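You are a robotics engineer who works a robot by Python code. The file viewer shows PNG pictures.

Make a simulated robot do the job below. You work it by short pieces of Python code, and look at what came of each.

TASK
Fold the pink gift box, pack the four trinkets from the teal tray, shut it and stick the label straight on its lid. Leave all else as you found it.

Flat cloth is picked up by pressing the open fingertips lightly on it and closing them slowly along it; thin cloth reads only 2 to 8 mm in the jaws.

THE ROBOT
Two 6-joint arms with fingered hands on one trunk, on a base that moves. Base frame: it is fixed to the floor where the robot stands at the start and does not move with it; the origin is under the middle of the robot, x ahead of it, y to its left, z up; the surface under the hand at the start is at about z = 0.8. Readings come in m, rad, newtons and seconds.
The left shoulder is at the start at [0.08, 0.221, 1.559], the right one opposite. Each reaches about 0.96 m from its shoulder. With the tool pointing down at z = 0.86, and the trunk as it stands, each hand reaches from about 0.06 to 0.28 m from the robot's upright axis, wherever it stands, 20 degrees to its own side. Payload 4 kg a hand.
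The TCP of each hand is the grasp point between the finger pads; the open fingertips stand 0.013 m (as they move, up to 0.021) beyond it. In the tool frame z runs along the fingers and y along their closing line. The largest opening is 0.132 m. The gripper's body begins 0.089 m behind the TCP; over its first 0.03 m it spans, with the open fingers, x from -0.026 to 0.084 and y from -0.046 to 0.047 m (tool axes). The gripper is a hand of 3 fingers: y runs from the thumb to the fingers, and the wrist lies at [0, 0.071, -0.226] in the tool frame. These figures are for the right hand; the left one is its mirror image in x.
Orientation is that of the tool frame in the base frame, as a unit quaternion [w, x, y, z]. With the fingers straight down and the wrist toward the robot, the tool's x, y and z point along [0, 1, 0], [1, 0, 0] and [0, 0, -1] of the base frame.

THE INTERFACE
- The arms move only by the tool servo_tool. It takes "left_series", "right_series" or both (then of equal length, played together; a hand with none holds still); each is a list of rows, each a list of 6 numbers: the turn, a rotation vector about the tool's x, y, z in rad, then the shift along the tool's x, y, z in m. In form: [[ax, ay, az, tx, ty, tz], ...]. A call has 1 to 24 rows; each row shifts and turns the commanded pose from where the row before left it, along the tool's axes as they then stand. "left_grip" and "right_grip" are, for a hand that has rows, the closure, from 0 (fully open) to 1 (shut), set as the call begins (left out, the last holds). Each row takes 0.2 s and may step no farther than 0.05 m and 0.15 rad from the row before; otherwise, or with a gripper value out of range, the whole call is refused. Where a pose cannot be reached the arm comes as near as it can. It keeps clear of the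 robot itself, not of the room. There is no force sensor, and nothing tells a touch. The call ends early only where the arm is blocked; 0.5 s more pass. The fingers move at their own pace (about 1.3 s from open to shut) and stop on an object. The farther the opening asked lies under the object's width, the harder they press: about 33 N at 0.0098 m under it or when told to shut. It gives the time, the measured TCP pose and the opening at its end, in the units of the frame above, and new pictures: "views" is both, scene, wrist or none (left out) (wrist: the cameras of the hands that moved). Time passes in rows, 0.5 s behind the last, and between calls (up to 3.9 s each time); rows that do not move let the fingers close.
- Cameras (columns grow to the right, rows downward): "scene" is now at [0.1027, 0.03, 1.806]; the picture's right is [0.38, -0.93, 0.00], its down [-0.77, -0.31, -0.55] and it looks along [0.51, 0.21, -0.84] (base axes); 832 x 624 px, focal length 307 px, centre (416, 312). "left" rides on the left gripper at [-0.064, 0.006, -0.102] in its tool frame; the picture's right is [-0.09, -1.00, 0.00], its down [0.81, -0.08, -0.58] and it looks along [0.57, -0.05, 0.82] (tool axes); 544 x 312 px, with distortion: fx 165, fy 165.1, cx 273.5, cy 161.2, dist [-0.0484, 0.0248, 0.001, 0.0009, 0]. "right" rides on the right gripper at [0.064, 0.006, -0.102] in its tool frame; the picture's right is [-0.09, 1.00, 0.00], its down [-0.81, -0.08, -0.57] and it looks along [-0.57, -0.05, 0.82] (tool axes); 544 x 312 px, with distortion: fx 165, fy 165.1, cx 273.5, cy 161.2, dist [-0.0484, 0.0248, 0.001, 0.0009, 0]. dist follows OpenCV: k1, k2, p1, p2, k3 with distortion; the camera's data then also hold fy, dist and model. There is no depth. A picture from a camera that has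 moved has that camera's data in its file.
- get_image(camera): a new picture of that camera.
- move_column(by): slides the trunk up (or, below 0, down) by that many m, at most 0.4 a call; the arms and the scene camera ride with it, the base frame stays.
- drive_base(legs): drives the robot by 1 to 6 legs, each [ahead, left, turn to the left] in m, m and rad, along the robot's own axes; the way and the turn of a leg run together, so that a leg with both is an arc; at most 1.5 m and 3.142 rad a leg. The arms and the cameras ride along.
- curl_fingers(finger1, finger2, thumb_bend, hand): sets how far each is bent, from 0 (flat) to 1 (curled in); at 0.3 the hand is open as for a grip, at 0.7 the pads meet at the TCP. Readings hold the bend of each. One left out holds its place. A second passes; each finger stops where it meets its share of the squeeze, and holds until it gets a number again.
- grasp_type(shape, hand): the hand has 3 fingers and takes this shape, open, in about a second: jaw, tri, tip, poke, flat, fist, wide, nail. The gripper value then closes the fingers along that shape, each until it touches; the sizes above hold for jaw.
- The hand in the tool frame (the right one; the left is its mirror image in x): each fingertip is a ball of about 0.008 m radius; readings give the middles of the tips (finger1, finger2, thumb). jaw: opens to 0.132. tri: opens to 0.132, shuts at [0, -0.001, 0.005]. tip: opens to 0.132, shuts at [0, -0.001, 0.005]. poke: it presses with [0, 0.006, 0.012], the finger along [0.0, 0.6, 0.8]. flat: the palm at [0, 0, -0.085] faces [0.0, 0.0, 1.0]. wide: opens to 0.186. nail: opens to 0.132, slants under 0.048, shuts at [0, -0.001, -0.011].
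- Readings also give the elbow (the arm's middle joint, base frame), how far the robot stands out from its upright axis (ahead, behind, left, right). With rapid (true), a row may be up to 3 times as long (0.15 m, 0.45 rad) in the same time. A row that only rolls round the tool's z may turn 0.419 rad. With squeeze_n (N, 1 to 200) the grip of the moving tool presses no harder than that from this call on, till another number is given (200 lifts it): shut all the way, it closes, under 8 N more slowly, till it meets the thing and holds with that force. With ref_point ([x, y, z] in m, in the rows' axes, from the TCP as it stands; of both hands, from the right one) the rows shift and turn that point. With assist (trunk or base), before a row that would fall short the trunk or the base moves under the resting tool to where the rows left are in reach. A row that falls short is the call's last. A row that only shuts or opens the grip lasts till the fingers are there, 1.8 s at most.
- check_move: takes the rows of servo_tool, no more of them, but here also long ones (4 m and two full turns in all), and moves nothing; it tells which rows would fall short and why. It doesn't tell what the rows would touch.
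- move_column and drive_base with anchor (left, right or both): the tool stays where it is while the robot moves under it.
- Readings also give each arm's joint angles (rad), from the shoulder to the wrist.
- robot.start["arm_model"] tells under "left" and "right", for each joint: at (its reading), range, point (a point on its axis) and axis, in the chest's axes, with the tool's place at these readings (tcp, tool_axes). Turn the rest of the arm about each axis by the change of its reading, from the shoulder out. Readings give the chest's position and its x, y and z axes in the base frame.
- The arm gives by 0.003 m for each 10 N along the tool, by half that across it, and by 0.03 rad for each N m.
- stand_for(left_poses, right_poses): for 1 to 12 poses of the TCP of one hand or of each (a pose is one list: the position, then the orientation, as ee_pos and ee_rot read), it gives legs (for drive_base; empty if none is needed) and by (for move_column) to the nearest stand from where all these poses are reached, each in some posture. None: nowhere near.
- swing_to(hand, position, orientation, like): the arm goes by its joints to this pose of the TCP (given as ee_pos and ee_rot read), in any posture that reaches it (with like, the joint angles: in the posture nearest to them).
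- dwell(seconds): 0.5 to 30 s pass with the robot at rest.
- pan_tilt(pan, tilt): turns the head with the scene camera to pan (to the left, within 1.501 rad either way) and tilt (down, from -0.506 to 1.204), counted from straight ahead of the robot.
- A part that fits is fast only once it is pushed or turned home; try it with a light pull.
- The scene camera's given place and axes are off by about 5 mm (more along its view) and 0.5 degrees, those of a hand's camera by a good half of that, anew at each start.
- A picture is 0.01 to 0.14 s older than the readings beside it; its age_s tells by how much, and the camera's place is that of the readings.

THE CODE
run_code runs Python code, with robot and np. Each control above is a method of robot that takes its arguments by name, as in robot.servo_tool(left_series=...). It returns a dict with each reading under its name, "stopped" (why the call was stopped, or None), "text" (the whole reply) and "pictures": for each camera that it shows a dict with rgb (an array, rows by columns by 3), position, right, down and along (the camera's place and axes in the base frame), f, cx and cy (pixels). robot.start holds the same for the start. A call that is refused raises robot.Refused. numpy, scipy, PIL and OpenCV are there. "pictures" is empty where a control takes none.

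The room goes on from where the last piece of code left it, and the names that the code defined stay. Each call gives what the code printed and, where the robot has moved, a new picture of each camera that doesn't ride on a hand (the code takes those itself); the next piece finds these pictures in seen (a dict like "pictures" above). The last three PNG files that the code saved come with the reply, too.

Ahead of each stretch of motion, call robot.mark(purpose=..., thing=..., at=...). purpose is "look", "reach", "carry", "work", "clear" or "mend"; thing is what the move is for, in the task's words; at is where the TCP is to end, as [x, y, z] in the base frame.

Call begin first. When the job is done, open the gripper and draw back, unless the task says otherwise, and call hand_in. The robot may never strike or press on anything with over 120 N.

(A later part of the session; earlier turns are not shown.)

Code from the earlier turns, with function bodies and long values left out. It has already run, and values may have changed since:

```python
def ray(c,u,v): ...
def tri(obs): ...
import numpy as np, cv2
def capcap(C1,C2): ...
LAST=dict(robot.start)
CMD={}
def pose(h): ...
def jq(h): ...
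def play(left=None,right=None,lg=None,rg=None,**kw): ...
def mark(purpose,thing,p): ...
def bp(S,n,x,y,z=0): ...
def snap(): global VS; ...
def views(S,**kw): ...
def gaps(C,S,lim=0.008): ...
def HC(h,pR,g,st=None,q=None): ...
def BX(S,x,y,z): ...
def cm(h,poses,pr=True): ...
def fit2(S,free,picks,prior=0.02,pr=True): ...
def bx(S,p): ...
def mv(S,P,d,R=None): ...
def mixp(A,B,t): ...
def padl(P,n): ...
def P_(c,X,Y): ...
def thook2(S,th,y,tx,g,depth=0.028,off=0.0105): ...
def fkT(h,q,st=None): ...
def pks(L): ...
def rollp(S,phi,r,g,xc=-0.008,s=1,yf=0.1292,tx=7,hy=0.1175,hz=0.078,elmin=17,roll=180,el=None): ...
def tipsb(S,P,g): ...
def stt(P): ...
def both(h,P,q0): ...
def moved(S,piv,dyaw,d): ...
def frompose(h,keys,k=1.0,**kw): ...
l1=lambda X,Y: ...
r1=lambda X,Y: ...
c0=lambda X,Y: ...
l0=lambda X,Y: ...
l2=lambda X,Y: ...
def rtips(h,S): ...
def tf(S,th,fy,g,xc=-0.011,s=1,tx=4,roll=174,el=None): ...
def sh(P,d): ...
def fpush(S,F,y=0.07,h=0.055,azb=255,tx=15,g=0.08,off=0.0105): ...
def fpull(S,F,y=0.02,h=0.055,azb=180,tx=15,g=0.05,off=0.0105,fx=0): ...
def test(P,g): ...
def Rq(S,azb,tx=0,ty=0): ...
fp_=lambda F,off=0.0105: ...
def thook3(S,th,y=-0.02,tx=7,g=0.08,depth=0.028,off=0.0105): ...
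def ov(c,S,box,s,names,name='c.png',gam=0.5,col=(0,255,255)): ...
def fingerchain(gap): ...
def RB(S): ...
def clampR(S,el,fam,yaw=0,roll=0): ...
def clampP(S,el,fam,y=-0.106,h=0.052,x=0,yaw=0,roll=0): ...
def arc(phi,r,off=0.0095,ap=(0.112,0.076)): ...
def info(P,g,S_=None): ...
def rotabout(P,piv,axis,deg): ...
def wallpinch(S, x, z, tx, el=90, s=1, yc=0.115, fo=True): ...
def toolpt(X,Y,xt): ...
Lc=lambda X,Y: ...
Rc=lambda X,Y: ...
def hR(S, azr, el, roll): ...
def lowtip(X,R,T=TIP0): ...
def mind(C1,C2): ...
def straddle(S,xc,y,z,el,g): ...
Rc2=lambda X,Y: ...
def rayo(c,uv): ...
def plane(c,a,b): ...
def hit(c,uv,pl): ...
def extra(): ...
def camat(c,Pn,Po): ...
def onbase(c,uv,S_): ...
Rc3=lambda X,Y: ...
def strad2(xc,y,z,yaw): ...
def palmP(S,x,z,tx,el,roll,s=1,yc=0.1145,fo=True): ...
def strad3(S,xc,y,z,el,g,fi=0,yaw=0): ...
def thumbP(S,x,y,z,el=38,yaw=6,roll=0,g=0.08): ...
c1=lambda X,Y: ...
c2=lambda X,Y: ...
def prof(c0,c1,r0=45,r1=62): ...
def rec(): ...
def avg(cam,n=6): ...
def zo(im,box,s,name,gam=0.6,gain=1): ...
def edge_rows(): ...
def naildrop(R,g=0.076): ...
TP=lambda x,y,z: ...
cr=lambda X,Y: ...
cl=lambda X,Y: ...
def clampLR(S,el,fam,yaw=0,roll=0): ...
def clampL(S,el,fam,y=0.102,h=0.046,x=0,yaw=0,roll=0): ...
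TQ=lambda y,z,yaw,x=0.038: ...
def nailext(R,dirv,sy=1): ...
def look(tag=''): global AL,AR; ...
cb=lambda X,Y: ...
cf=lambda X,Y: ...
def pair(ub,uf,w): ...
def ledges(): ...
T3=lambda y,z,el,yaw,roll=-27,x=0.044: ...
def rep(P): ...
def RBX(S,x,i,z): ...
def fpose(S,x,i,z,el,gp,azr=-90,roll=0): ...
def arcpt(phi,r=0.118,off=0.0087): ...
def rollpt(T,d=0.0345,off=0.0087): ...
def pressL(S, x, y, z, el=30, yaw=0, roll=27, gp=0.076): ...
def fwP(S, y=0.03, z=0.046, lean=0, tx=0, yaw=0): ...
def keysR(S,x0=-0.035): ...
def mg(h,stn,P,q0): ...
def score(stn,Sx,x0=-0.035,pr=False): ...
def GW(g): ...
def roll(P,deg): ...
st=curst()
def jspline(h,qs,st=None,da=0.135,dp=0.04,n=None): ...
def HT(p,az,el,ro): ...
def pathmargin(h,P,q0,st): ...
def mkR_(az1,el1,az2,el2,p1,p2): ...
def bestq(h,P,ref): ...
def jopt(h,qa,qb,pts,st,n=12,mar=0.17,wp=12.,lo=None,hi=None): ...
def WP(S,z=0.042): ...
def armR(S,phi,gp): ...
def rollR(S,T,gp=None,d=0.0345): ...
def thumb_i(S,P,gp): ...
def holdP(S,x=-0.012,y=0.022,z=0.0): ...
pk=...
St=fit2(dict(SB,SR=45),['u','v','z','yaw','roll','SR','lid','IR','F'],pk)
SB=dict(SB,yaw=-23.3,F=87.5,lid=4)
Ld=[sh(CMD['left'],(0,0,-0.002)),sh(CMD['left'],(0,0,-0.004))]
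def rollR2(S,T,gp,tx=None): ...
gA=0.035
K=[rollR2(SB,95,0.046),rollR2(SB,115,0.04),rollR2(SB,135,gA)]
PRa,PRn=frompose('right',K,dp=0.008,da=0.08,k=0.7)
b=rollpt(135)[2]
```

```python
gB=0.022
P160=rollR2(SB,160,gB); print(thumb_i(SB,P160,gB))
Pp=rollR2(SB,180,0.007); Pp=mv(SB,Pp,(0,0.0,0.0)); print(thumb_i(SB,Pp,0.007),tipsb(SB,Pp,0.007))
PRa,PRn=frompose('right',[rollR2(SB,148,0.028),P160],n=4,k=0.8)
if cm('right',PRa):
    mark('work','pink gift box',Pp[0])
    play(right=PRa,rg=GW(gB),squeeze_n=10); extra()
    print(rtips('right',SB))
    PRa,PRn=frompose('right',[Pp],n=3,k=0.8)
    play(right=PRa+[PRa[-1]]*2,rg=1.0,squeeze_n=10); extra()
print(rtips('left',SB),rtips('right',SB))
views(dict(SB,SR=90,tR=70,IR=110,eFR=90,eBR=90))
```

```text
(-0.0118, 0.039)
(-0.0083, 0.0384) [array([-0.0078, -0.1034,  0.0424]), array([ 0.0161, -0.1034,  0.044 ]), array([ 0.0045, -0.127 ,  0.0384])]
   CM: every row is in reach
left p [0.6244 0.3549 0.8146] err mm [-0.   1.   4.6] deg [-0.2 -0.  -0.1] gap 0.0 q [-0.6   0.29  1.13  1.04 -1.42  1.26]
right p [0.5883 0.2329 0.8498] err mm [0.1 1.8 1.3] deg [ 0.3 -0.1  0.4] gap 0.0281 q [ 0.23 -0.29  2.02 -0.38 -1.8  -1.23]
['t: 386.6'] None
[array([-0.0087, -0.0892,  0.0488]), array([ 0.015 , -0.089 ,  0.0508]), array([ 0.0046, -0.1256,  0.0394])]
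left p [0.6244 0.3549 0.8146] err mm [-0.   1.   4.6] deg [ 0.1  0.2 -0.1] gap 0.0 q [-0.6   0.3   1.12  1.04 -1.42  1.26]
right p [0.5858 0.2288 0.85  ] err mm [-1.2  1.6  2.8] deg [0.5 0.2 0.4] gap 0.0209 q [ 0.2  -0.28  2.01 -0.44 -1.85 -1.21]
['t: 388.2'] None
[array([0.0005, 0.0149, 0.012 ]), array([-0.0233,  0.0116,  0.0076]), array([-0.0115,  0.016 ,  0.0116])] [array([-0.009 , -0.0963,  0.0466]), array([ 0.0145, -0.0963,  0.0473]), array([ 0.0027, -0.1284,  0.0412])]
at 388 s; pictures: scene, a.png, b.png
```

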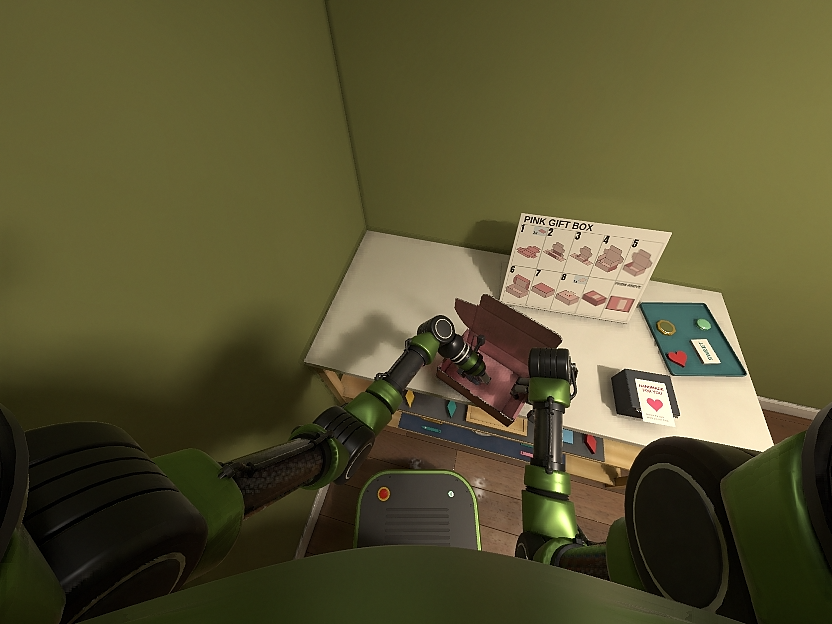

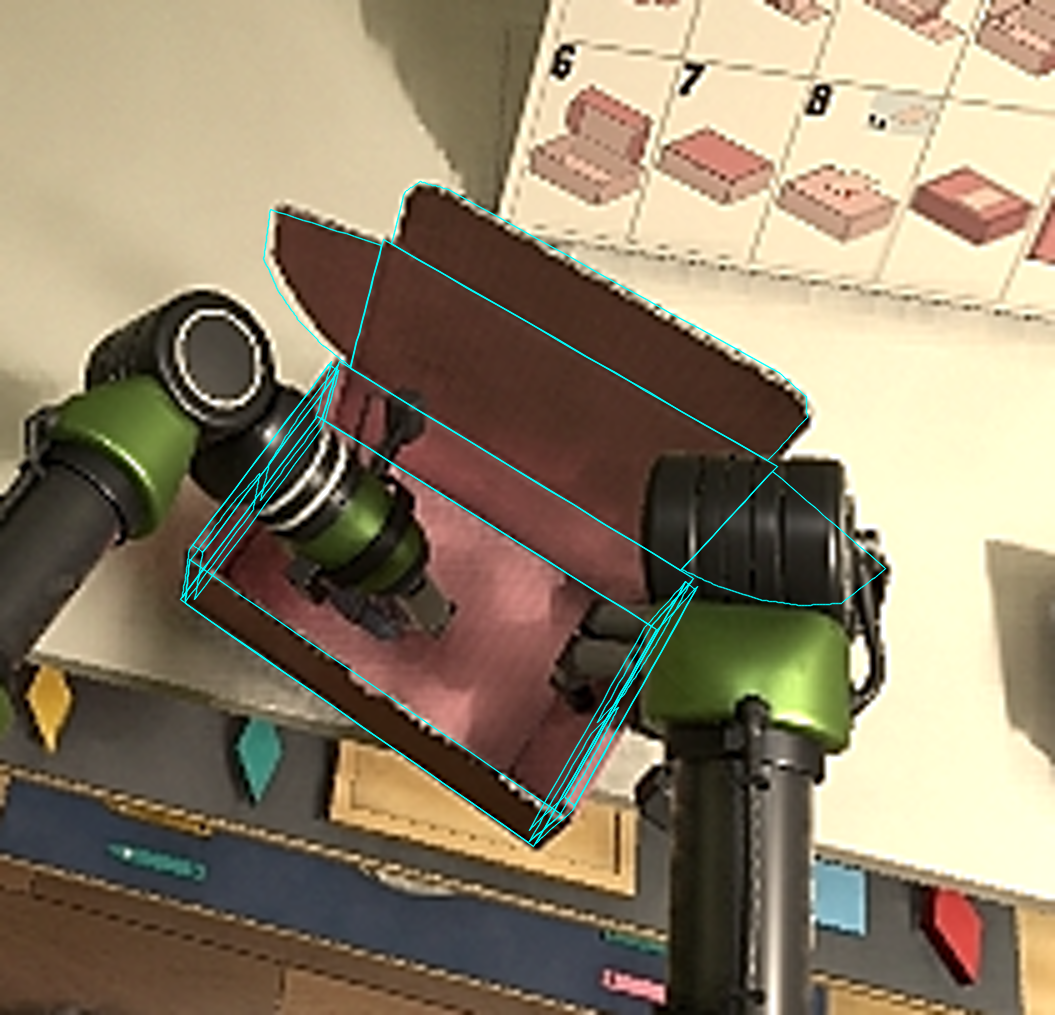

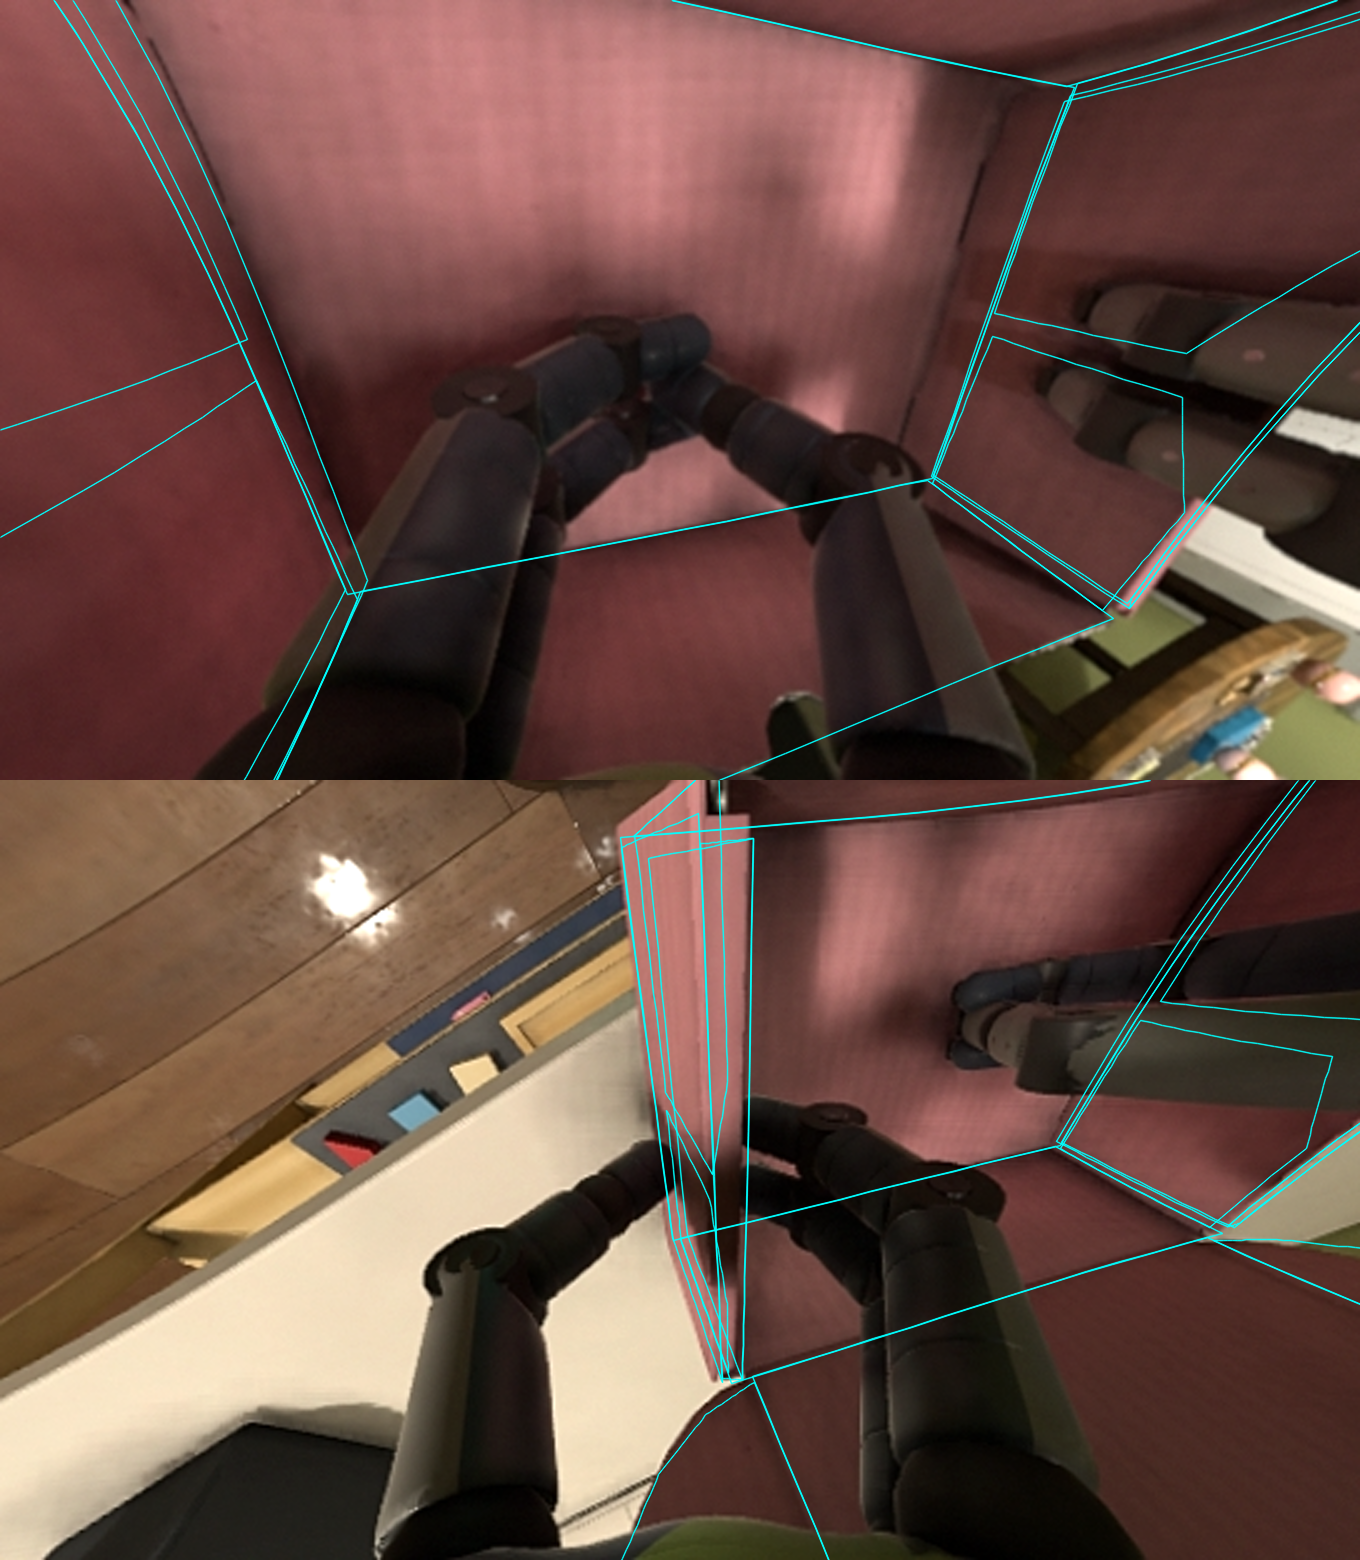

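```python
mark('work','pink gift box',pose('right')[0])
play(right=[CMD['right']]*3,rg=1.0,squeeze_n=24); extra()
print(rtips('right',SB))
snap()
zo(avg('left',6),(330,0,544,280),5,'a.png',0.6,1.3)
zo(avg('right',6),(220,0,360,260),5,'b.png',0.7,1.1)
```

```text
left p [0.6243 0.3547 0.8145] err mm [-0.1  0.8  4.5] deg [ 0.2  0.3 -0. ] gap 0.0 q [-0.6   0.3   1.12  1.03 -1.42  1.26]
right p [0.5857 0.2285 0.8499] err mm [-1.4  1.4  2.7] deg [0.5 0.2 0.4] gap 0.0197 q [ 0.2  -0.28  2.01 -0.44 -1.85 -1.21]
['t: 388.9'] None
[array([-0.0098, -0.0973,  0.0464]), array([ 0.0148, -0.0978,  0.0473]), array([ 0.0029, -0.128 ,  0.0425])]
at 389 s; pictures: scene, a.png, b.png
```

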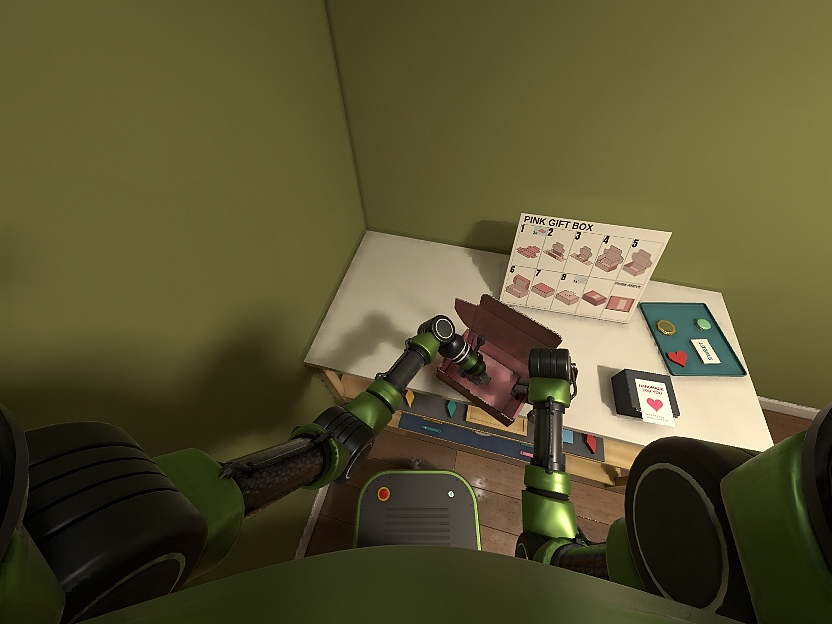

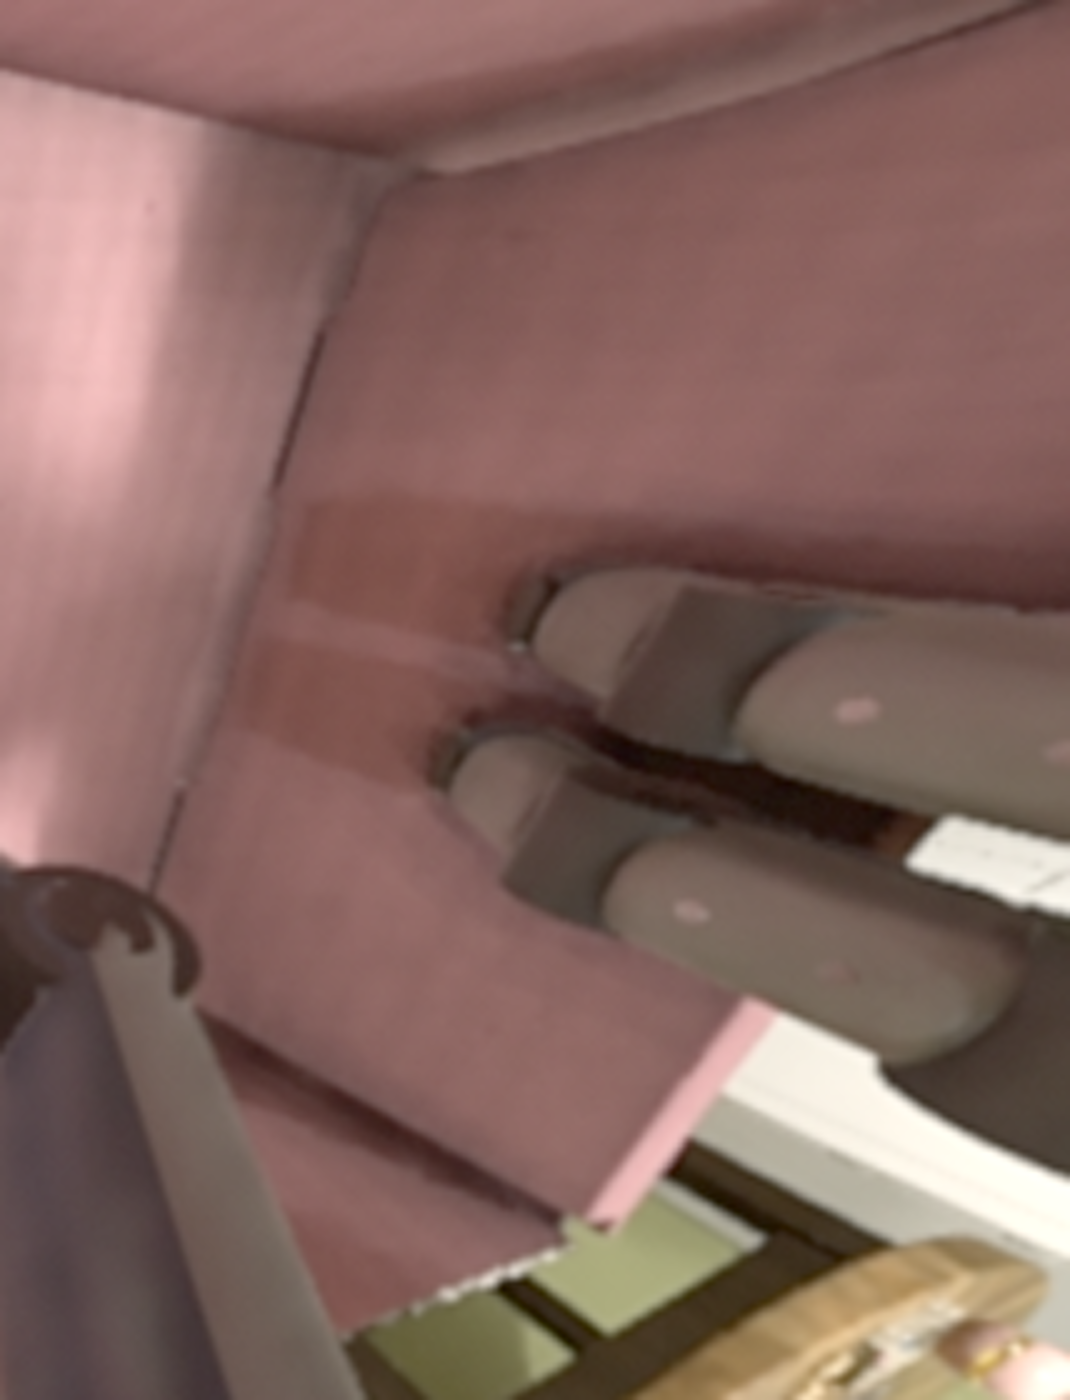

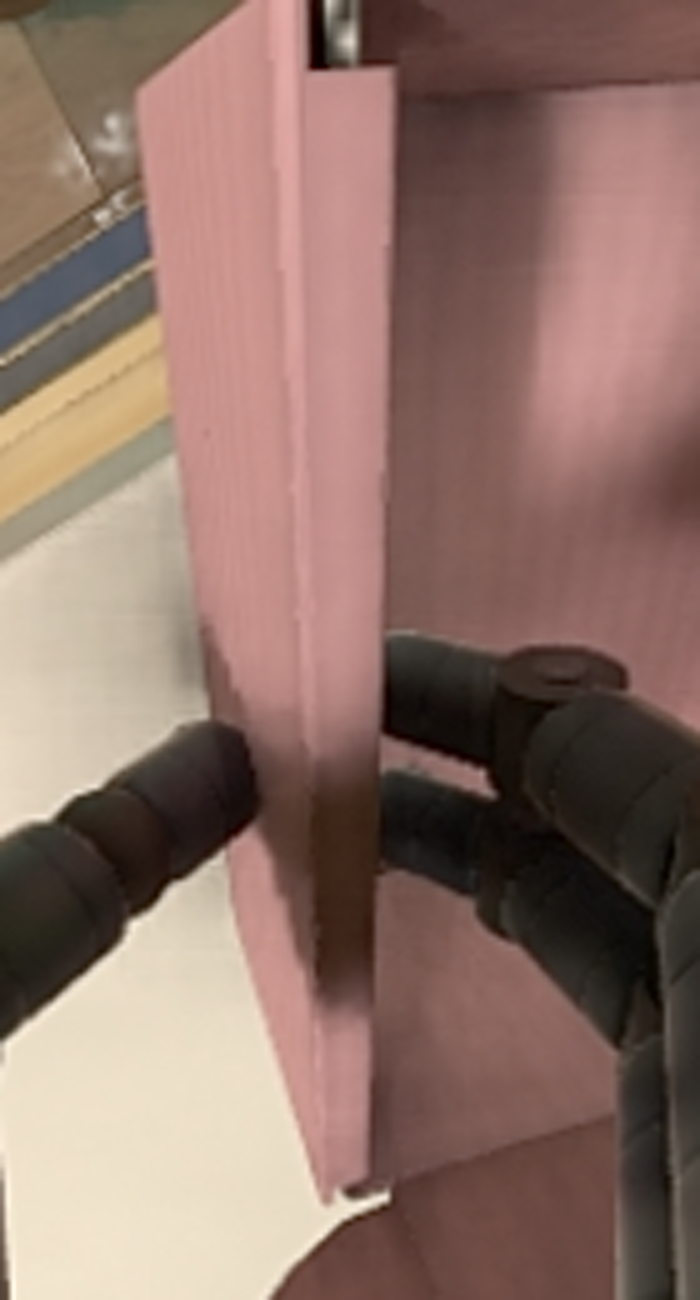

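```python
snap()
cL=VS['left'];cR=VS['right']
def onbox(c,uv,axis,val,S):
    o=bx(S,c['position']);d=RB(S).T@ray(c,*uv);t=(val-o[axis])/d[axis];return np.round(o+t*d,4)
def A5(X,Y,o=(330,0),s=5): return (o[0]+(X+0.5)/s-0.5,o[1]+(Y+0.5)/s-0.5)
print('cam L',bx(SB,cL['position']),'cam R',bx(SB,cR['position']))
for X,Y in ((322,335),(278,487),(181,793),(152,890),(395,180),(240,640)):
    print((X,Y),onbox(cL,A5(X,Y),2,0.0,SB),onbox(cL,A5(X,Y),2,0.003,SB))
print('IR front edge')
for X,Y in ((205,1012),(400,1130),(585,1228),(612,1230),(750,997),(778,1012)):
    print((X,Y),onbox(cL,A5(X,Y),0,-0.0722,SB))
print('IR back edge')
for X,Y in ((420,175),(700,100),(1035,3)):
    print((X,Y),onbox(cL,A5(X,Y),0,0.0722,SB))
print('right cam strip front end')
for X,Y in ((308,70),(395,68)):
    print((X,Y),onbox(cR,A5(X,Y,(220,0)),0,-0.0722,SB))
for X,Y in ((322,1192),(370,1175),(328,1205),(137,95)):
    print((X,Y),onbox(cR,A5(X,Y,(220,0)),0,0.0722,SB))
print(tri([(cL,*A5(612,1230)),(cR,*A5(395,68,(220,0)))]),bx(SB,tri([(cL,*A5(612,1230)),(cR,*A5(395,68,(220,0)))])[0]))
```

```text
cam L [0.0327 0.0514 0.1149] cam R [-0.0702 -0.1389  0.1417]
(322, 335) [ 0.0523 -0.0917 -0.    ] [ 0.0518 -0.088   0.003 ]
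(278, 487) [ 0.0287 -0.0923  0.    ] [ 0.0288 -0.0885  0.003 ]
(181, 793) [-0.0309 -0.091   0.    ] [-0.0292 -0.0873  0.003 ]
(152, 890) [-0.0541 -0.0912  0.    ] [-0.0518 -0.0875  0.003 ]
(395, 180) [ 0.0736 -0.0966  0.    ] [ 0.0725 -0.0927  0.003 ]
(240, 640) [ 0.001  -0.0944  0.    ] [ 0.0019 -0.0906  0.003 ]
IR front edge
(205, 1012) [-0.0722 -0.0923  0.0199]
(400, 1130) [-0.0722 -0.0996  0.0552]
(585, 1228) [-0.0722 -0.1072  0.077 ]
(612, 1230) [-0.0722 -0.1109  0.0784]
(750, 997) [-0.0722 -0.2209  0.0489]
(778, 1012) [-0.0722 -0.219   0.0535]
IR back edge
(420, 175) [ 0.0722 -0.0922  0.0069]
(700, 100) [ 0.0722 -0.0944  0.0341]
(1035, 3) [ 0.0722 -0.0991  0.0511]
right cam strip front end
(308, 70) [-0.0722 -0.1303  0.1137]
(395, 68) [-0.0722 -0.1272  0.1123]
(322, 1192) [ 0.0722 -0.1225  0.073 ]
(370, 1175) [ 0.0722 -0.1134  0.0726]
(328, 1205) [ 0.0722 -0.1222  0.0755]
(137, 95) [ 0.0722 -0.4502  2.3726]
(array([0.5161, 0.2615, 0.8808]), [0.0002772788044156375, 0.00027727880441568136]) [-0.0743 -0.1137  0.0778]
at 389 s; pictures: none, as the robot has not moved
```

```python
def pinR(S,x,i,z,el,tx):
    R=hR(S,-90,el,0); P=(RBX(S,x,i,z)-R[:,2]*0.0045,R)
    return rotabout(P,RBX(S,x,i,z),RB(S)[:,1],-tx)
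Sx=dict(SB,SR=89,tR=82,IR=83,eFR=90,eBR=90)
print(bx(SB,pose('right')[0]))
for el in (85,93,100):
  for tx in (4,10,16):
    P=pinR(SB,0.004,0.012,0.021,el,tx);m,q=mg('right',st,P,jq('right'))
    C=HC('right',P,0.033,st,q)
    print(el,tx,round(m,2),np.round(q,2),capcap(C,HC('left',pose('left'),0.0)),{a:round(float(b)*1000,1) for a,b in gaps(C,Sx,0.012).items() if a[0] not in('f12','f22','th2')})
```

```text
[ 0.0027 -0.1164  0.0469]
85 4 0.08 [ 0.05 -0.21  1.87 -0.57 -1.93 -1.09] (np.float64(0.033), 'f10', 'th0') {}
85 10 0.14 [-0.   -0.26  1.91 -0.61 -1.87 -0.99] (np.float64(0.032), 'f10', 'th0') {}
85 16 0.19 [-0.06 -0.31  1.93 -0.65 -1.81 -0.88] (np.float64(0.032), 'f10', 'th0') {}
93 4 -0.02 [-0.03 -0.15  1.8  -0.68 -2.03 -1.05] (np.float64(0.025), 'f10', 'th0') {('th1', 'SR'): 11.1}
93 10 0.02 [-0.08 -0.2   1.83 -0.71 -1.98 -0.95] (np.float64(0.024), 'f10', 'th0') {('th1', 'SR'): 11.1}
93 16 0.06 [-0.14 -0.25  1.85 -0.74 -1.94 -0.84] (np.float64(0.024), 'f10', 'th0') {('th1', 'SR'): 11.2}
100 4 -0.1 [-0.09 -0.1   1.71 -0.77 -2.1  -1.03] (np.float64(0.012), 'wrist', 'neck') {('th1', 'SR'): 7.8}
100 10 -0.07 [-0.14 -0.15  1.75 -0.79 -2.07 -0.93] (np.float64(0.007), 'wrist', 'neck') {('th0', 'SR'): 11.8, ('th1', 'SR'): 7.8}
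100 16 -0.04 [-0.19 -0.19  1.77 -0.81 -2.05 -0.82] (np.float64(0.004), 'wrist', 'neck') {('th0', 'SR'): 10.8, ('th0', 'tR'): 11.2, ('th1', 'SR'): 7.8}
at 389 s; pictures: none, as the robot has not moved
```

```python
P1=pinR(SB,0.004,0.0085,0.020,89,12)
PRa,PRn=frompose('right',[P1],n=5,k=0.7)
print(tipsb(SB,P1,0.031))
if cm('right',PRa):
    mark('mend','pink gift box',P1[0])
    play(right=PRa,rg=GW(0.031),squeeze_n=10); extra()
    print(rtips('right',SB))
    c=CMD['right']
    play(right=[mv(SB,c,(0,-0.002,0)),mv(SB,c,(0,-0.004,0.0003)),mv(SB,c,(0,-0.005,0.0005)),mv(SB,c,(0,-0.005,0.0005))],rg=1.0,squeeze_n=30); extra()
    print(rtips('right',SB))
snap()
zo(avg('left',6),(330,0,544,280),5,'a.png',0.6,1.3)
zo(avg('right',6),(220,0,360,260),5,'b.png',0.7,1.1)
```

```text
[array([-0.0077, -0.0867,  0.0174]), array([ 0.0158, -0.0867,  0.0224]), array([ 0.004 , -0.1347,  0.0201])]
   CM: every row is in reach
left p [0.6244 0.3546 0.8145] err mm [-0.   0.7  4.5] deg [ 0.3  0.3 -0. ] gap 0.0 q [-0.6   0.3   1.12  1.03 -1.42  1.26]
right p [0.5858 0.2341 0.8265] err mm [-3.6  1.   1. ] deg [0.1 0.1 0.1] gap 0.0325 q [-0.05 -0.26  1.89 -0.67 -1.9  -0.94]
['t: 390.6'] None
[array([-0.01  , -0.0865,  0.0183]), array([ 0.0131, -0.088 ,  0.0228]), array([ 0.0011, -0.1283,  0.0212])]
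left p [0.6247 0.3545 0.8146] err mm [0.3 0.6 4.6] deg [ 0.3  0.3 -0. ] gap 0.0 q [-0.6   0.3   1.13  1.03 -1.42  1.26]
right p [0.5853 0.2276 0.8249] err mm [-2.2 -0.8 -1.1] deg [0.3 0.2 0.2] gap 0.0167 q [-0.03 -0.27  1.89 -0.67 -1.88 -0.95]
['t: 392.0'] None
[array([-0.0086, -0.105 ,  0.0167]), array([ 0.0147, -0.1052,  0.0212]), array([ 0.0024, -0.1257,  0.0219])]
at 392 s; pictures: scene, a.png, b.png
```

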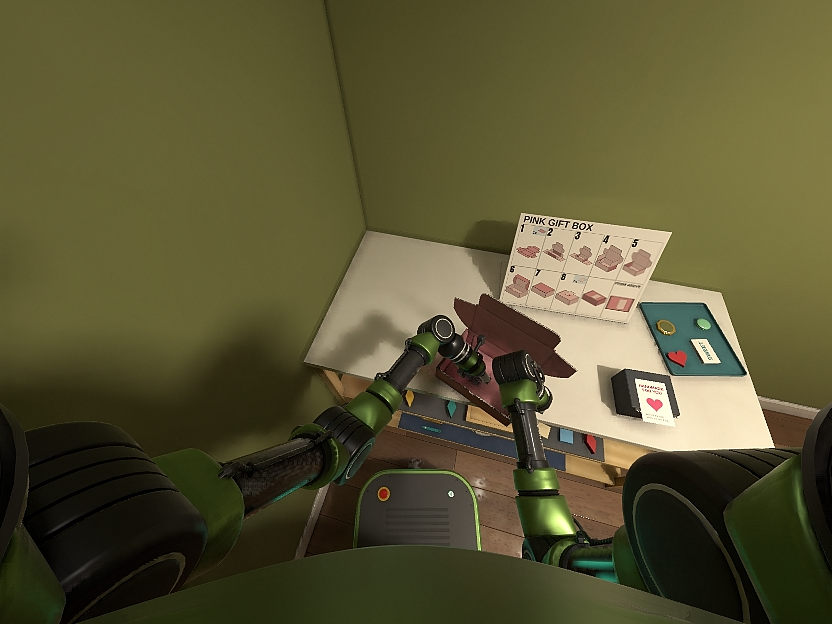

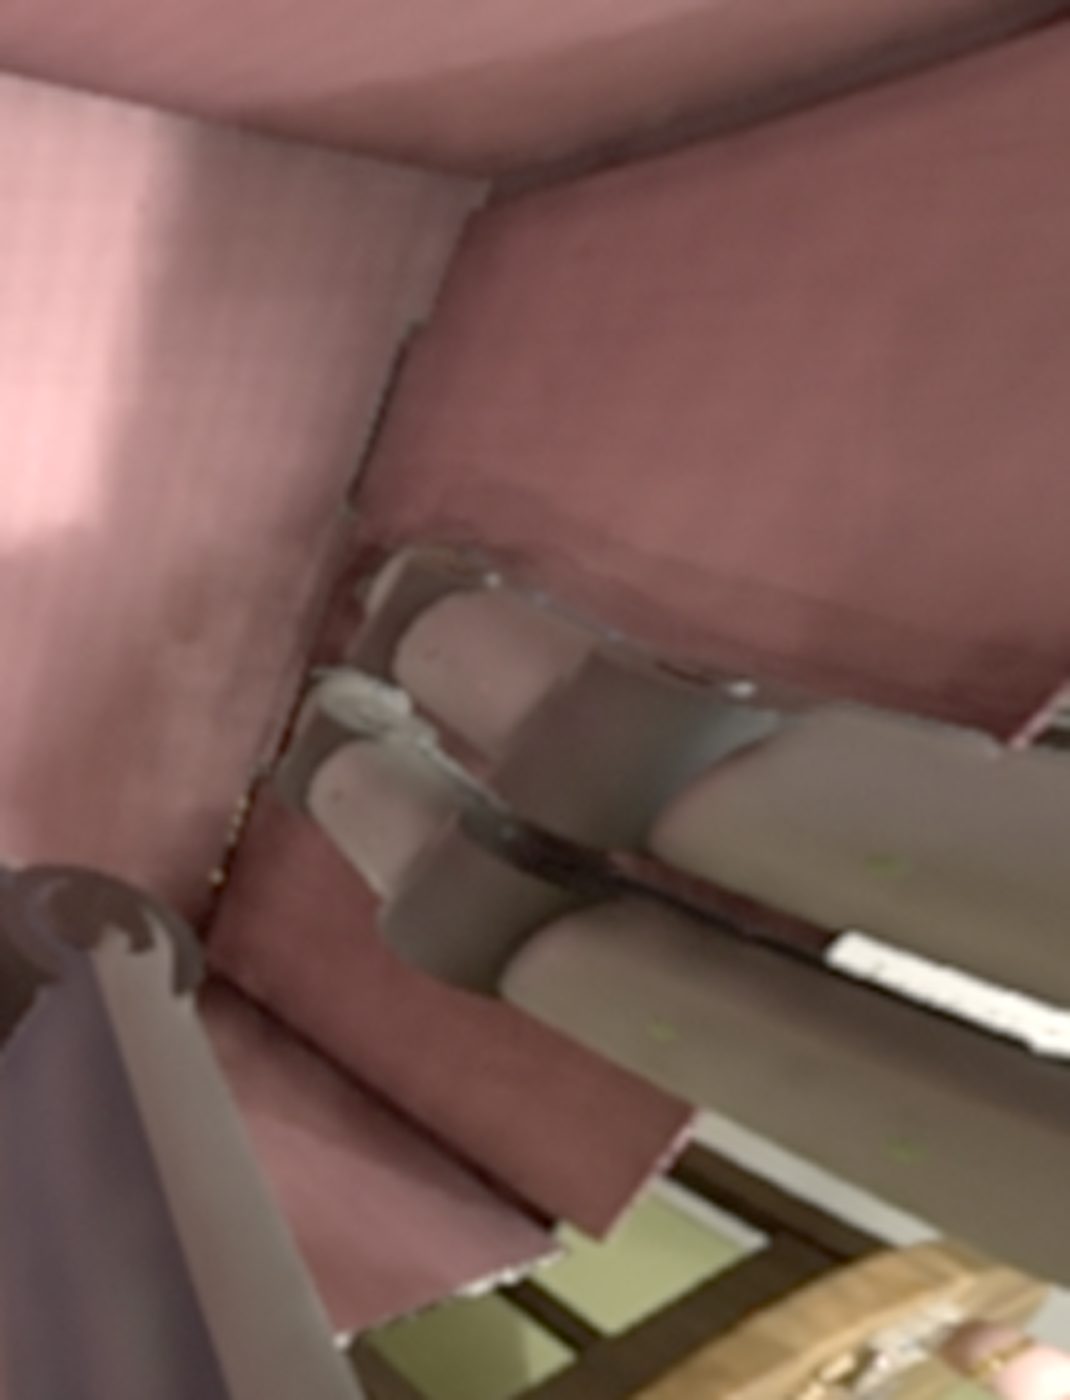

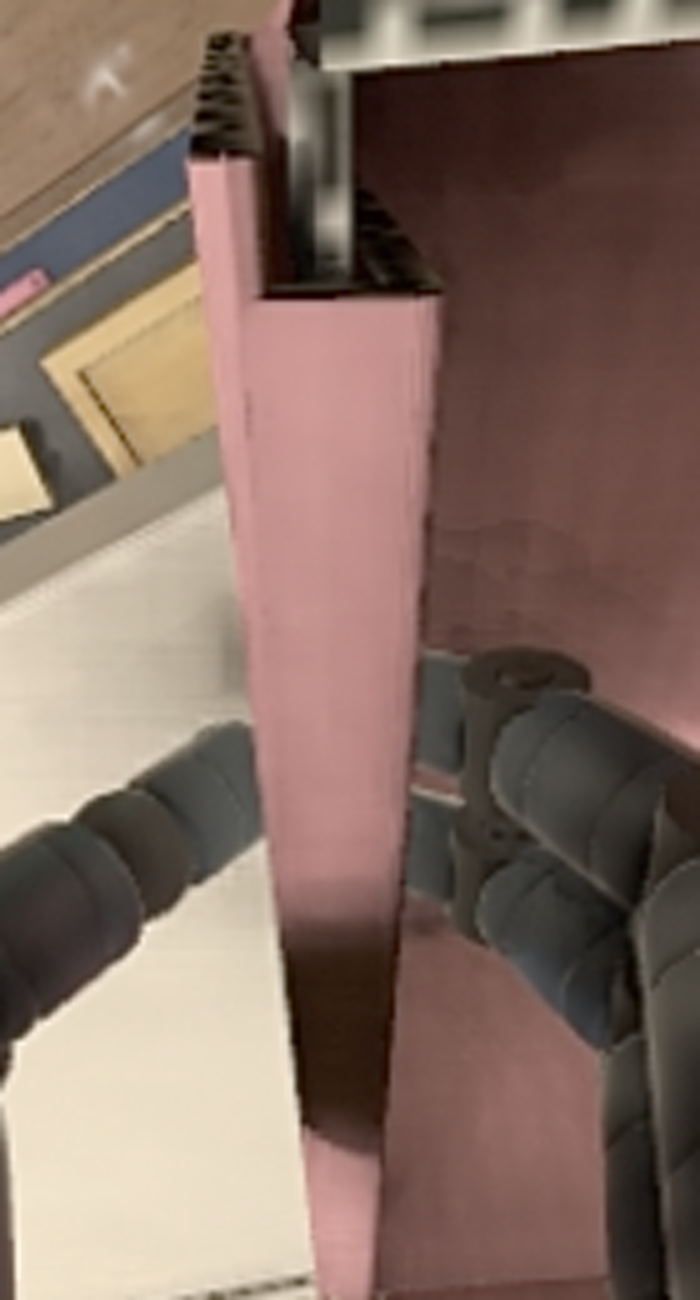

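```python
cL=VS['left'];cR=VS['right']
X,e=tri([(cL,*A5(601,1240)),(cR,*A5(440,293,(220,0)))]);print('inner top front',bx(SB,X),e)
X,e=tri([(cL,*A5(553,1250)),(cR,*A5(322,70,(220,0)))]);print('F top right',bx(SB,X),e)
for X,Y in ((410,340),(352,497),(250,795),(215,885),(490,182),(470,215),(310,640)):
    print((X,Y),onbox(cL,A5(X,Y),2,0.0,SB))
print('camR',bx(SB,cR['position']))
for X,Y in ((190,158),(255,156),(262,298),(440,293),(315,1290),(375,1290)):
    print((X,Y),onbox(cR,A5(X,Y,(220,0)),2,0.0765,SB),onbox(cR,A5(X,Y,(220,0)),2,0.079,SB))
im=avg('left',12)
zo(im,(385,20,445,130),12,'a.png',0.7,1.5)
zo(avg('right',6),(180,0,400,312),4,'b.png',0.7,1.1)
zo(im,(0,0,150,200),6,'c.png',0.7,1.5)
print(LAST['text'])
```

```text
inner top front [-0.0733 -0.1096  0.0783] [6.513824471993507e-05, 6.513824471992743e-05]
F top right [-0.0801 -0.1121  0.0747] [0.0013647126802912588, 0.001364712680291269]
(410, 340) [ 0.0536 -0.1123  0.    ]
(352, 497) [ 0.0281 -0.1116  0.    ]
(250, 795) [-0.0327 -0.1115  0.    ]
(215, 885) [-0.055  -0.1102  0.    ]
(490, 182) [ 0.0759 -0.1169 -0.    ]
(470, 215) [ 0.0715 -0.1154  0.    ]
(310, 640) [ 0.0011 -0.1135  0.    ]
camR [-0.0815 -0.1156  0.1083]
(190, 158) [-0.0774 -0.1172  0.0765] [-0.0777 -0.117   0.079 ]
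(255, 156) [-0.0773 -0.1152  0.0765] [-0.0776 -0.1152  0.079 ]
(262, 298) [-0.0733 -0.1153  0.0765] [-0.074  -0.1153  0.079 ]
(440, 293) [-0.0729 -0.1092  0.0765] [-0.0736 -0.1097  0.079 ]
(315, 1290) [ 0.0585 -0.1197  0.0765] [ 0.0475 -0.1194  0.079 ]
(375, 1290) [ 0.0609 -0.1106  0.0765] [ 0.0497 -0.111   0.079 ]
t: 392.0
left_ee_pos: [0.6929, 0.1892, 0.8146]
left_ee_rot: [0.038, 0.323, 0.929, -0.175]
left_finger_gap: 0.0
left_shape: wide
left_bend: [0.74, 0.75, 0.76]
left_fingertips: [[-0.0122, 0.0003, 0.0019], [0.0121, -0.0025, 0.0027], [-0.0002, 0.0005, -0.0015]]
left_joint angles: [-0.597, 0.297, 0.0, 1.126, 1.033, -1.421, 1.265]
left_elbow: [0.4711, 0.5111, 1.0922]
right_ee_pos: [0.6234, 0.076, 0.8249]
right_ee_rot: [0.1, 0.318, 0.942, -0.023]
right_finger_gap: 0.0167
right_shape: wide
right_bend: [0.68, 0.68, 0.67]
right_fingertips: [[0.0121, 0.0124, 0.0031], [-0.0117, 0.0121, 0.0034], [0.0003, -0.0083, -0.0002]]
right_joint angles: [-0.03, -0.274, 0.0, 1.894, -0.668, -1.88, -0.951]
right_elbow: [0.2836, 0.1521, 1.0705]
right joints allow a turn about the tool's z of: [0.175, -1.92]
trunk travel left (down, up): [-0.693, 0.147]
robot x, y, heading: [0.2701, 0.3767, -0.012]
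stands out: [0.535, 0.29, 0.319, 0.343]
chest position: [0.2713, 0.3726, 1.4389]
chest axes: [[0.9999, -0.0115, -0.0014], [0.0115, 0.9999, 0.0009], [0.0014, -0.0009, 1.0]]
head pan, tilt: [0.0, 1.002]
at 392 s; pictures: a.png, b.png, c.png
```

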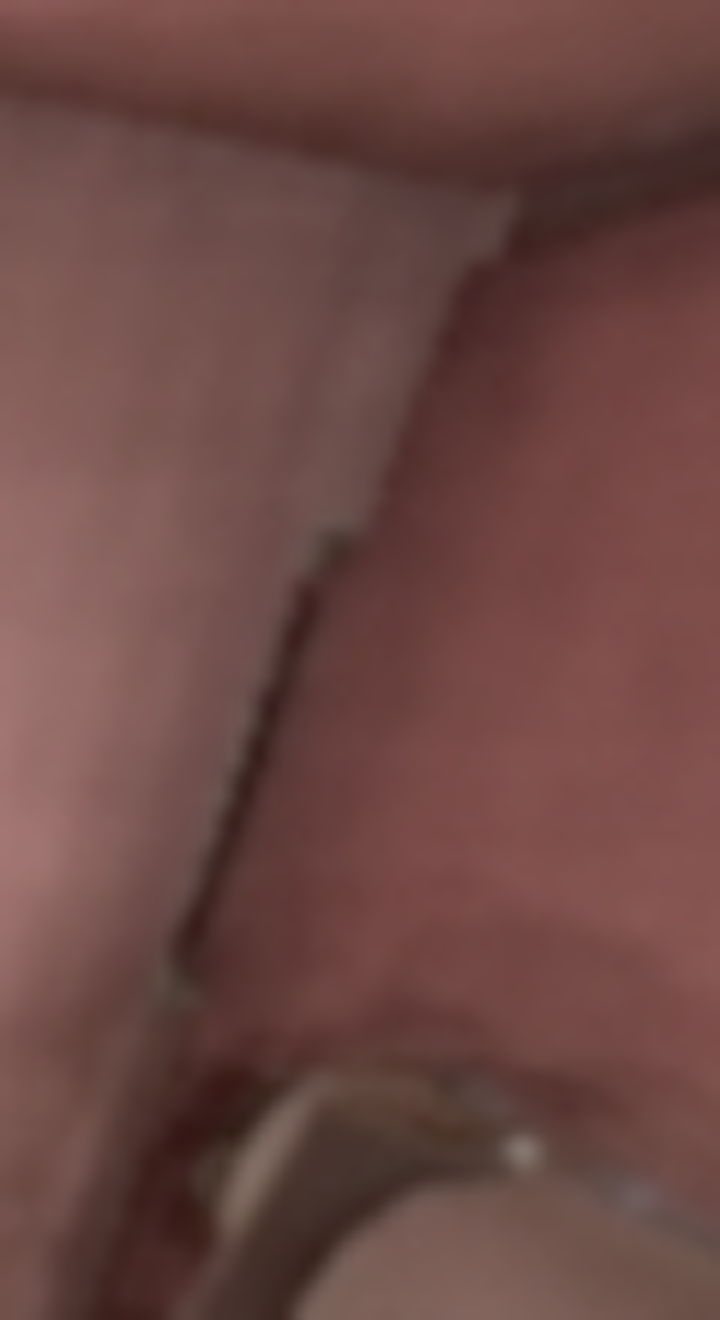

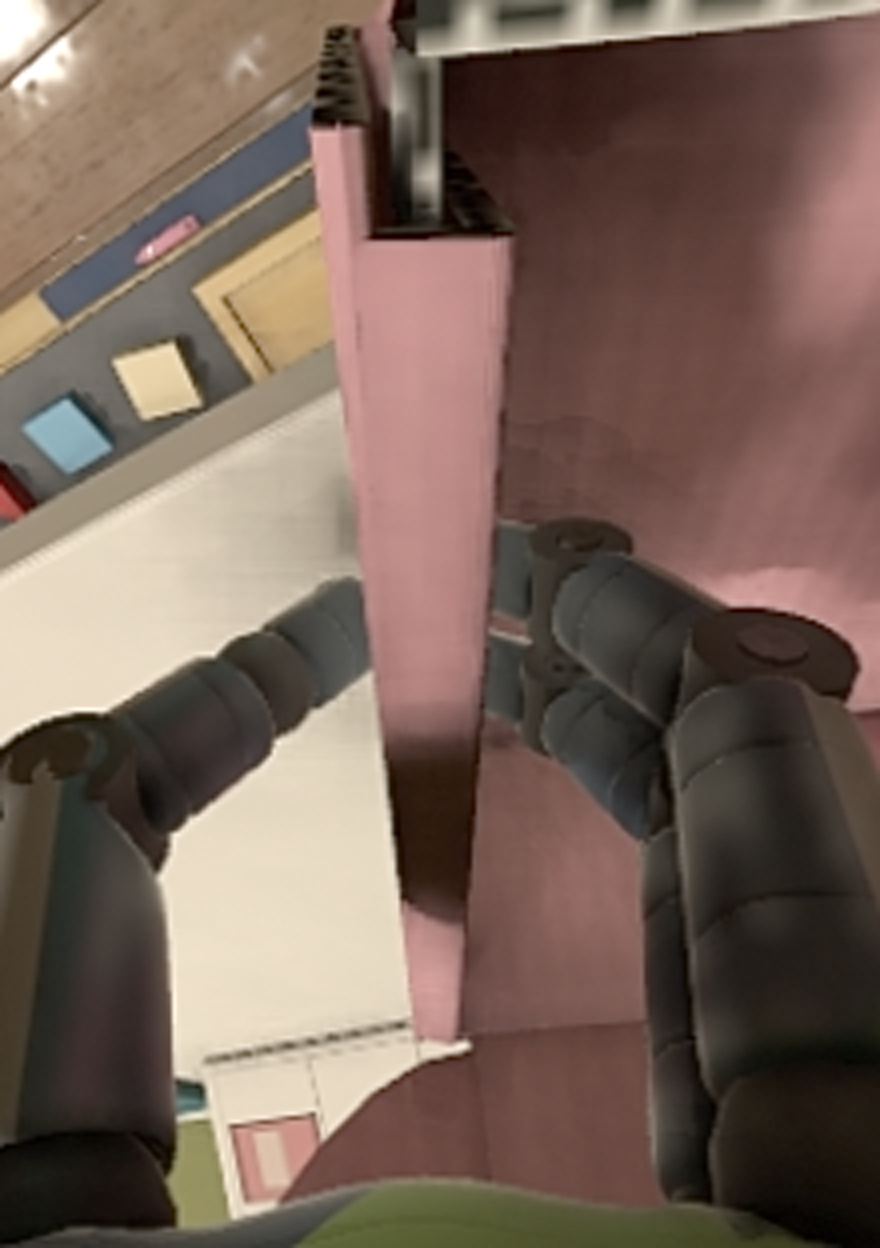

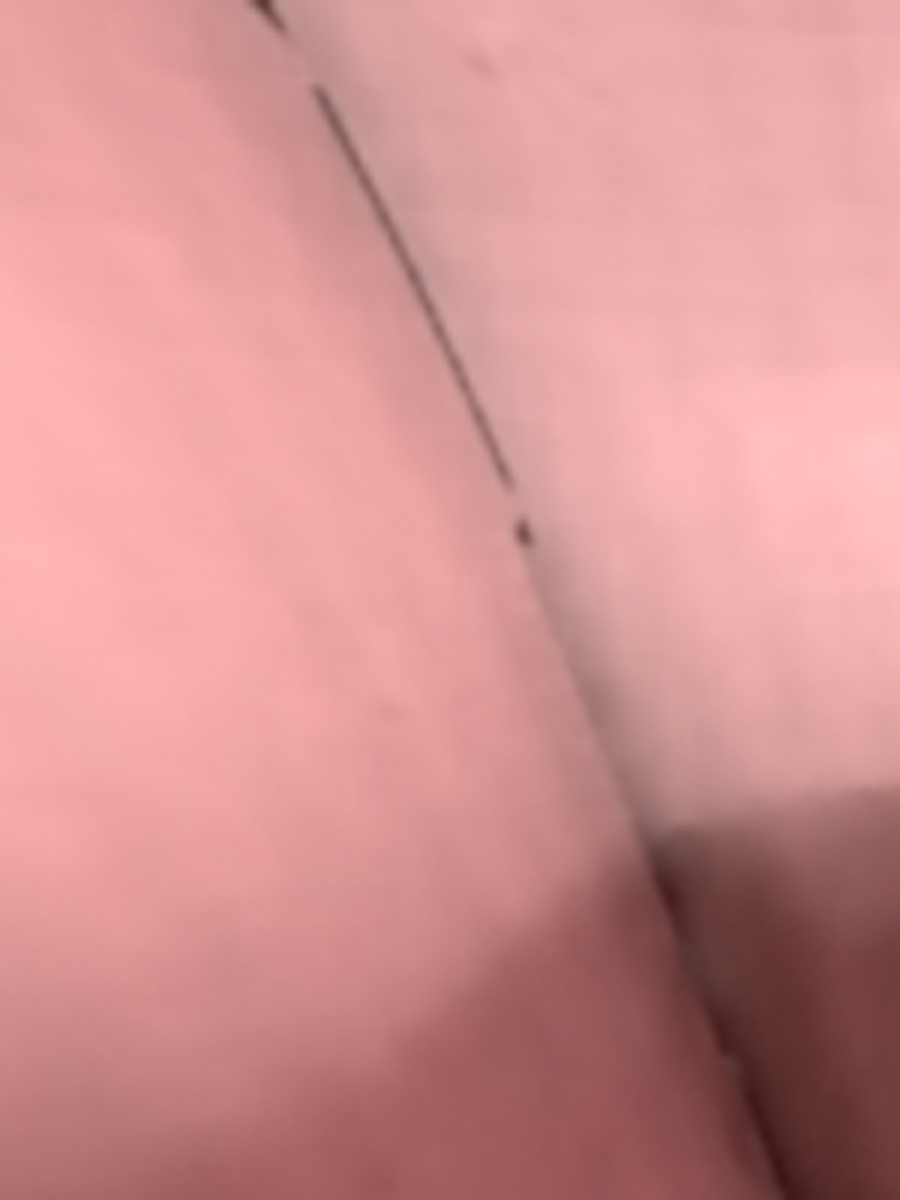

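```python
SC=dict(SB,SR=90,tR=72,IR=108,eFR=90,eBR=90,F=88.5)
SC['u'],SC['v']=BX(SB,0,0.001,0)[:2]
def chkpress(PRr,Pl,gl=0.076,pr=True):
    m,q=mg('right',st,PRr,jq('right')); ml,ql=mg('left',st,Pl,[-0.67,0.37,0.9,1.75,-0.92,2.01])
    CL=HC('left',Pl,gl,st,ql);CR=HC('right',PRr,0.006,st,q)
    return round(m,2),round(ml,2),capcap(CR,CL),{a:round(float(b)*1000,1) for a,b in gaps(CL,SC,0.008).items() if a[0]!='th2'}
Pl=pressL(SC,0.044,0.110,0.081)
print(tipsb(SC,Pl,0.076))
print('now',chkpress(pose('right'),Pl))
for el in (82,76,70):
  for z in (0.021,0.035,0.043):
    for tx in (4,12):
      print(el,z,tx,chkpress(pinR(SC,0.004,0.0035,z,el,tx),Pl)[:3])
```

```text
[array([-0.0443, -0.0951,  0.0532]), array([-0.0334, -0.0844,  0.0347]), array([ 0.044, -0.11 ,  0.081])]
now (0.13, 0.84, (np.float64(0.004), 'f11', 'f12'), {('f22', 'IR'): 5.9})
82 0.021 4 (0.13, 0.84, (np.float64(0.01), 'f11', 'f12'))
82 0.021 12 (0.22, 0.84, (np.float64(0.006), 'f11', 'f12'))
82 0.035 4 (0.09, 0.84, (np.float64(0.015), 'f12', 'f12'))
82 0.035 12 (0.19, 0.84, (np.float64(0.013), 'f12', 'f12'))
82 0.043 4 (0.07, 0.84, (np.float64(0.017), 'f12', 'f12'))
82 0.043 12 (0.17, 0.84, (np.float64(0.016), 'f11', 'f22'))
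76 0.021 4 (0.2, 0.84, (np.float64(0.012), 'f11', 'f12'))
76 0.021 12 (0.32, 0.84, (np.float64(0.008), 'f11', 'f12'))
76 0.035 4 (0.17, 0.84, (np.float64(0.016), 'f12', 'f12'))
76 0.035 12 (0.28, 0.84, (np.float64(0.014), 'f11', 'f22'))
76 0.043 4 (0.15, 0.84, (np.float64(0.016), 'f21', 'th2'))
76 0.043 12 (0.26, 0.84, (np.float64(0.017), 'f11', 'f22'))
70 0.021 4 (0.28, 0.84, (np.float64(0.013), 'f12', 'f12'))
70 0.021 12 (0.41, 0.84, (np.float64(0.01), 'f11', 'f12'))
70 0.035 4 (0.24, 0.84, (np.float64(0.016), 'f12', 'f12'))
70 0.035 12 (0.38, 0.84, (np.float64(0.014), 'f11', 'f22'))
70 0.043 4 (0.22, 0.84, (np.float64(0.015), 'f21', 'th2'))
70 0.043 12 (0.36, 0.84, (np.float64(0.017), 'f11', 'f22'))
at 392 s; pictures: none, as the robot has not moved
```

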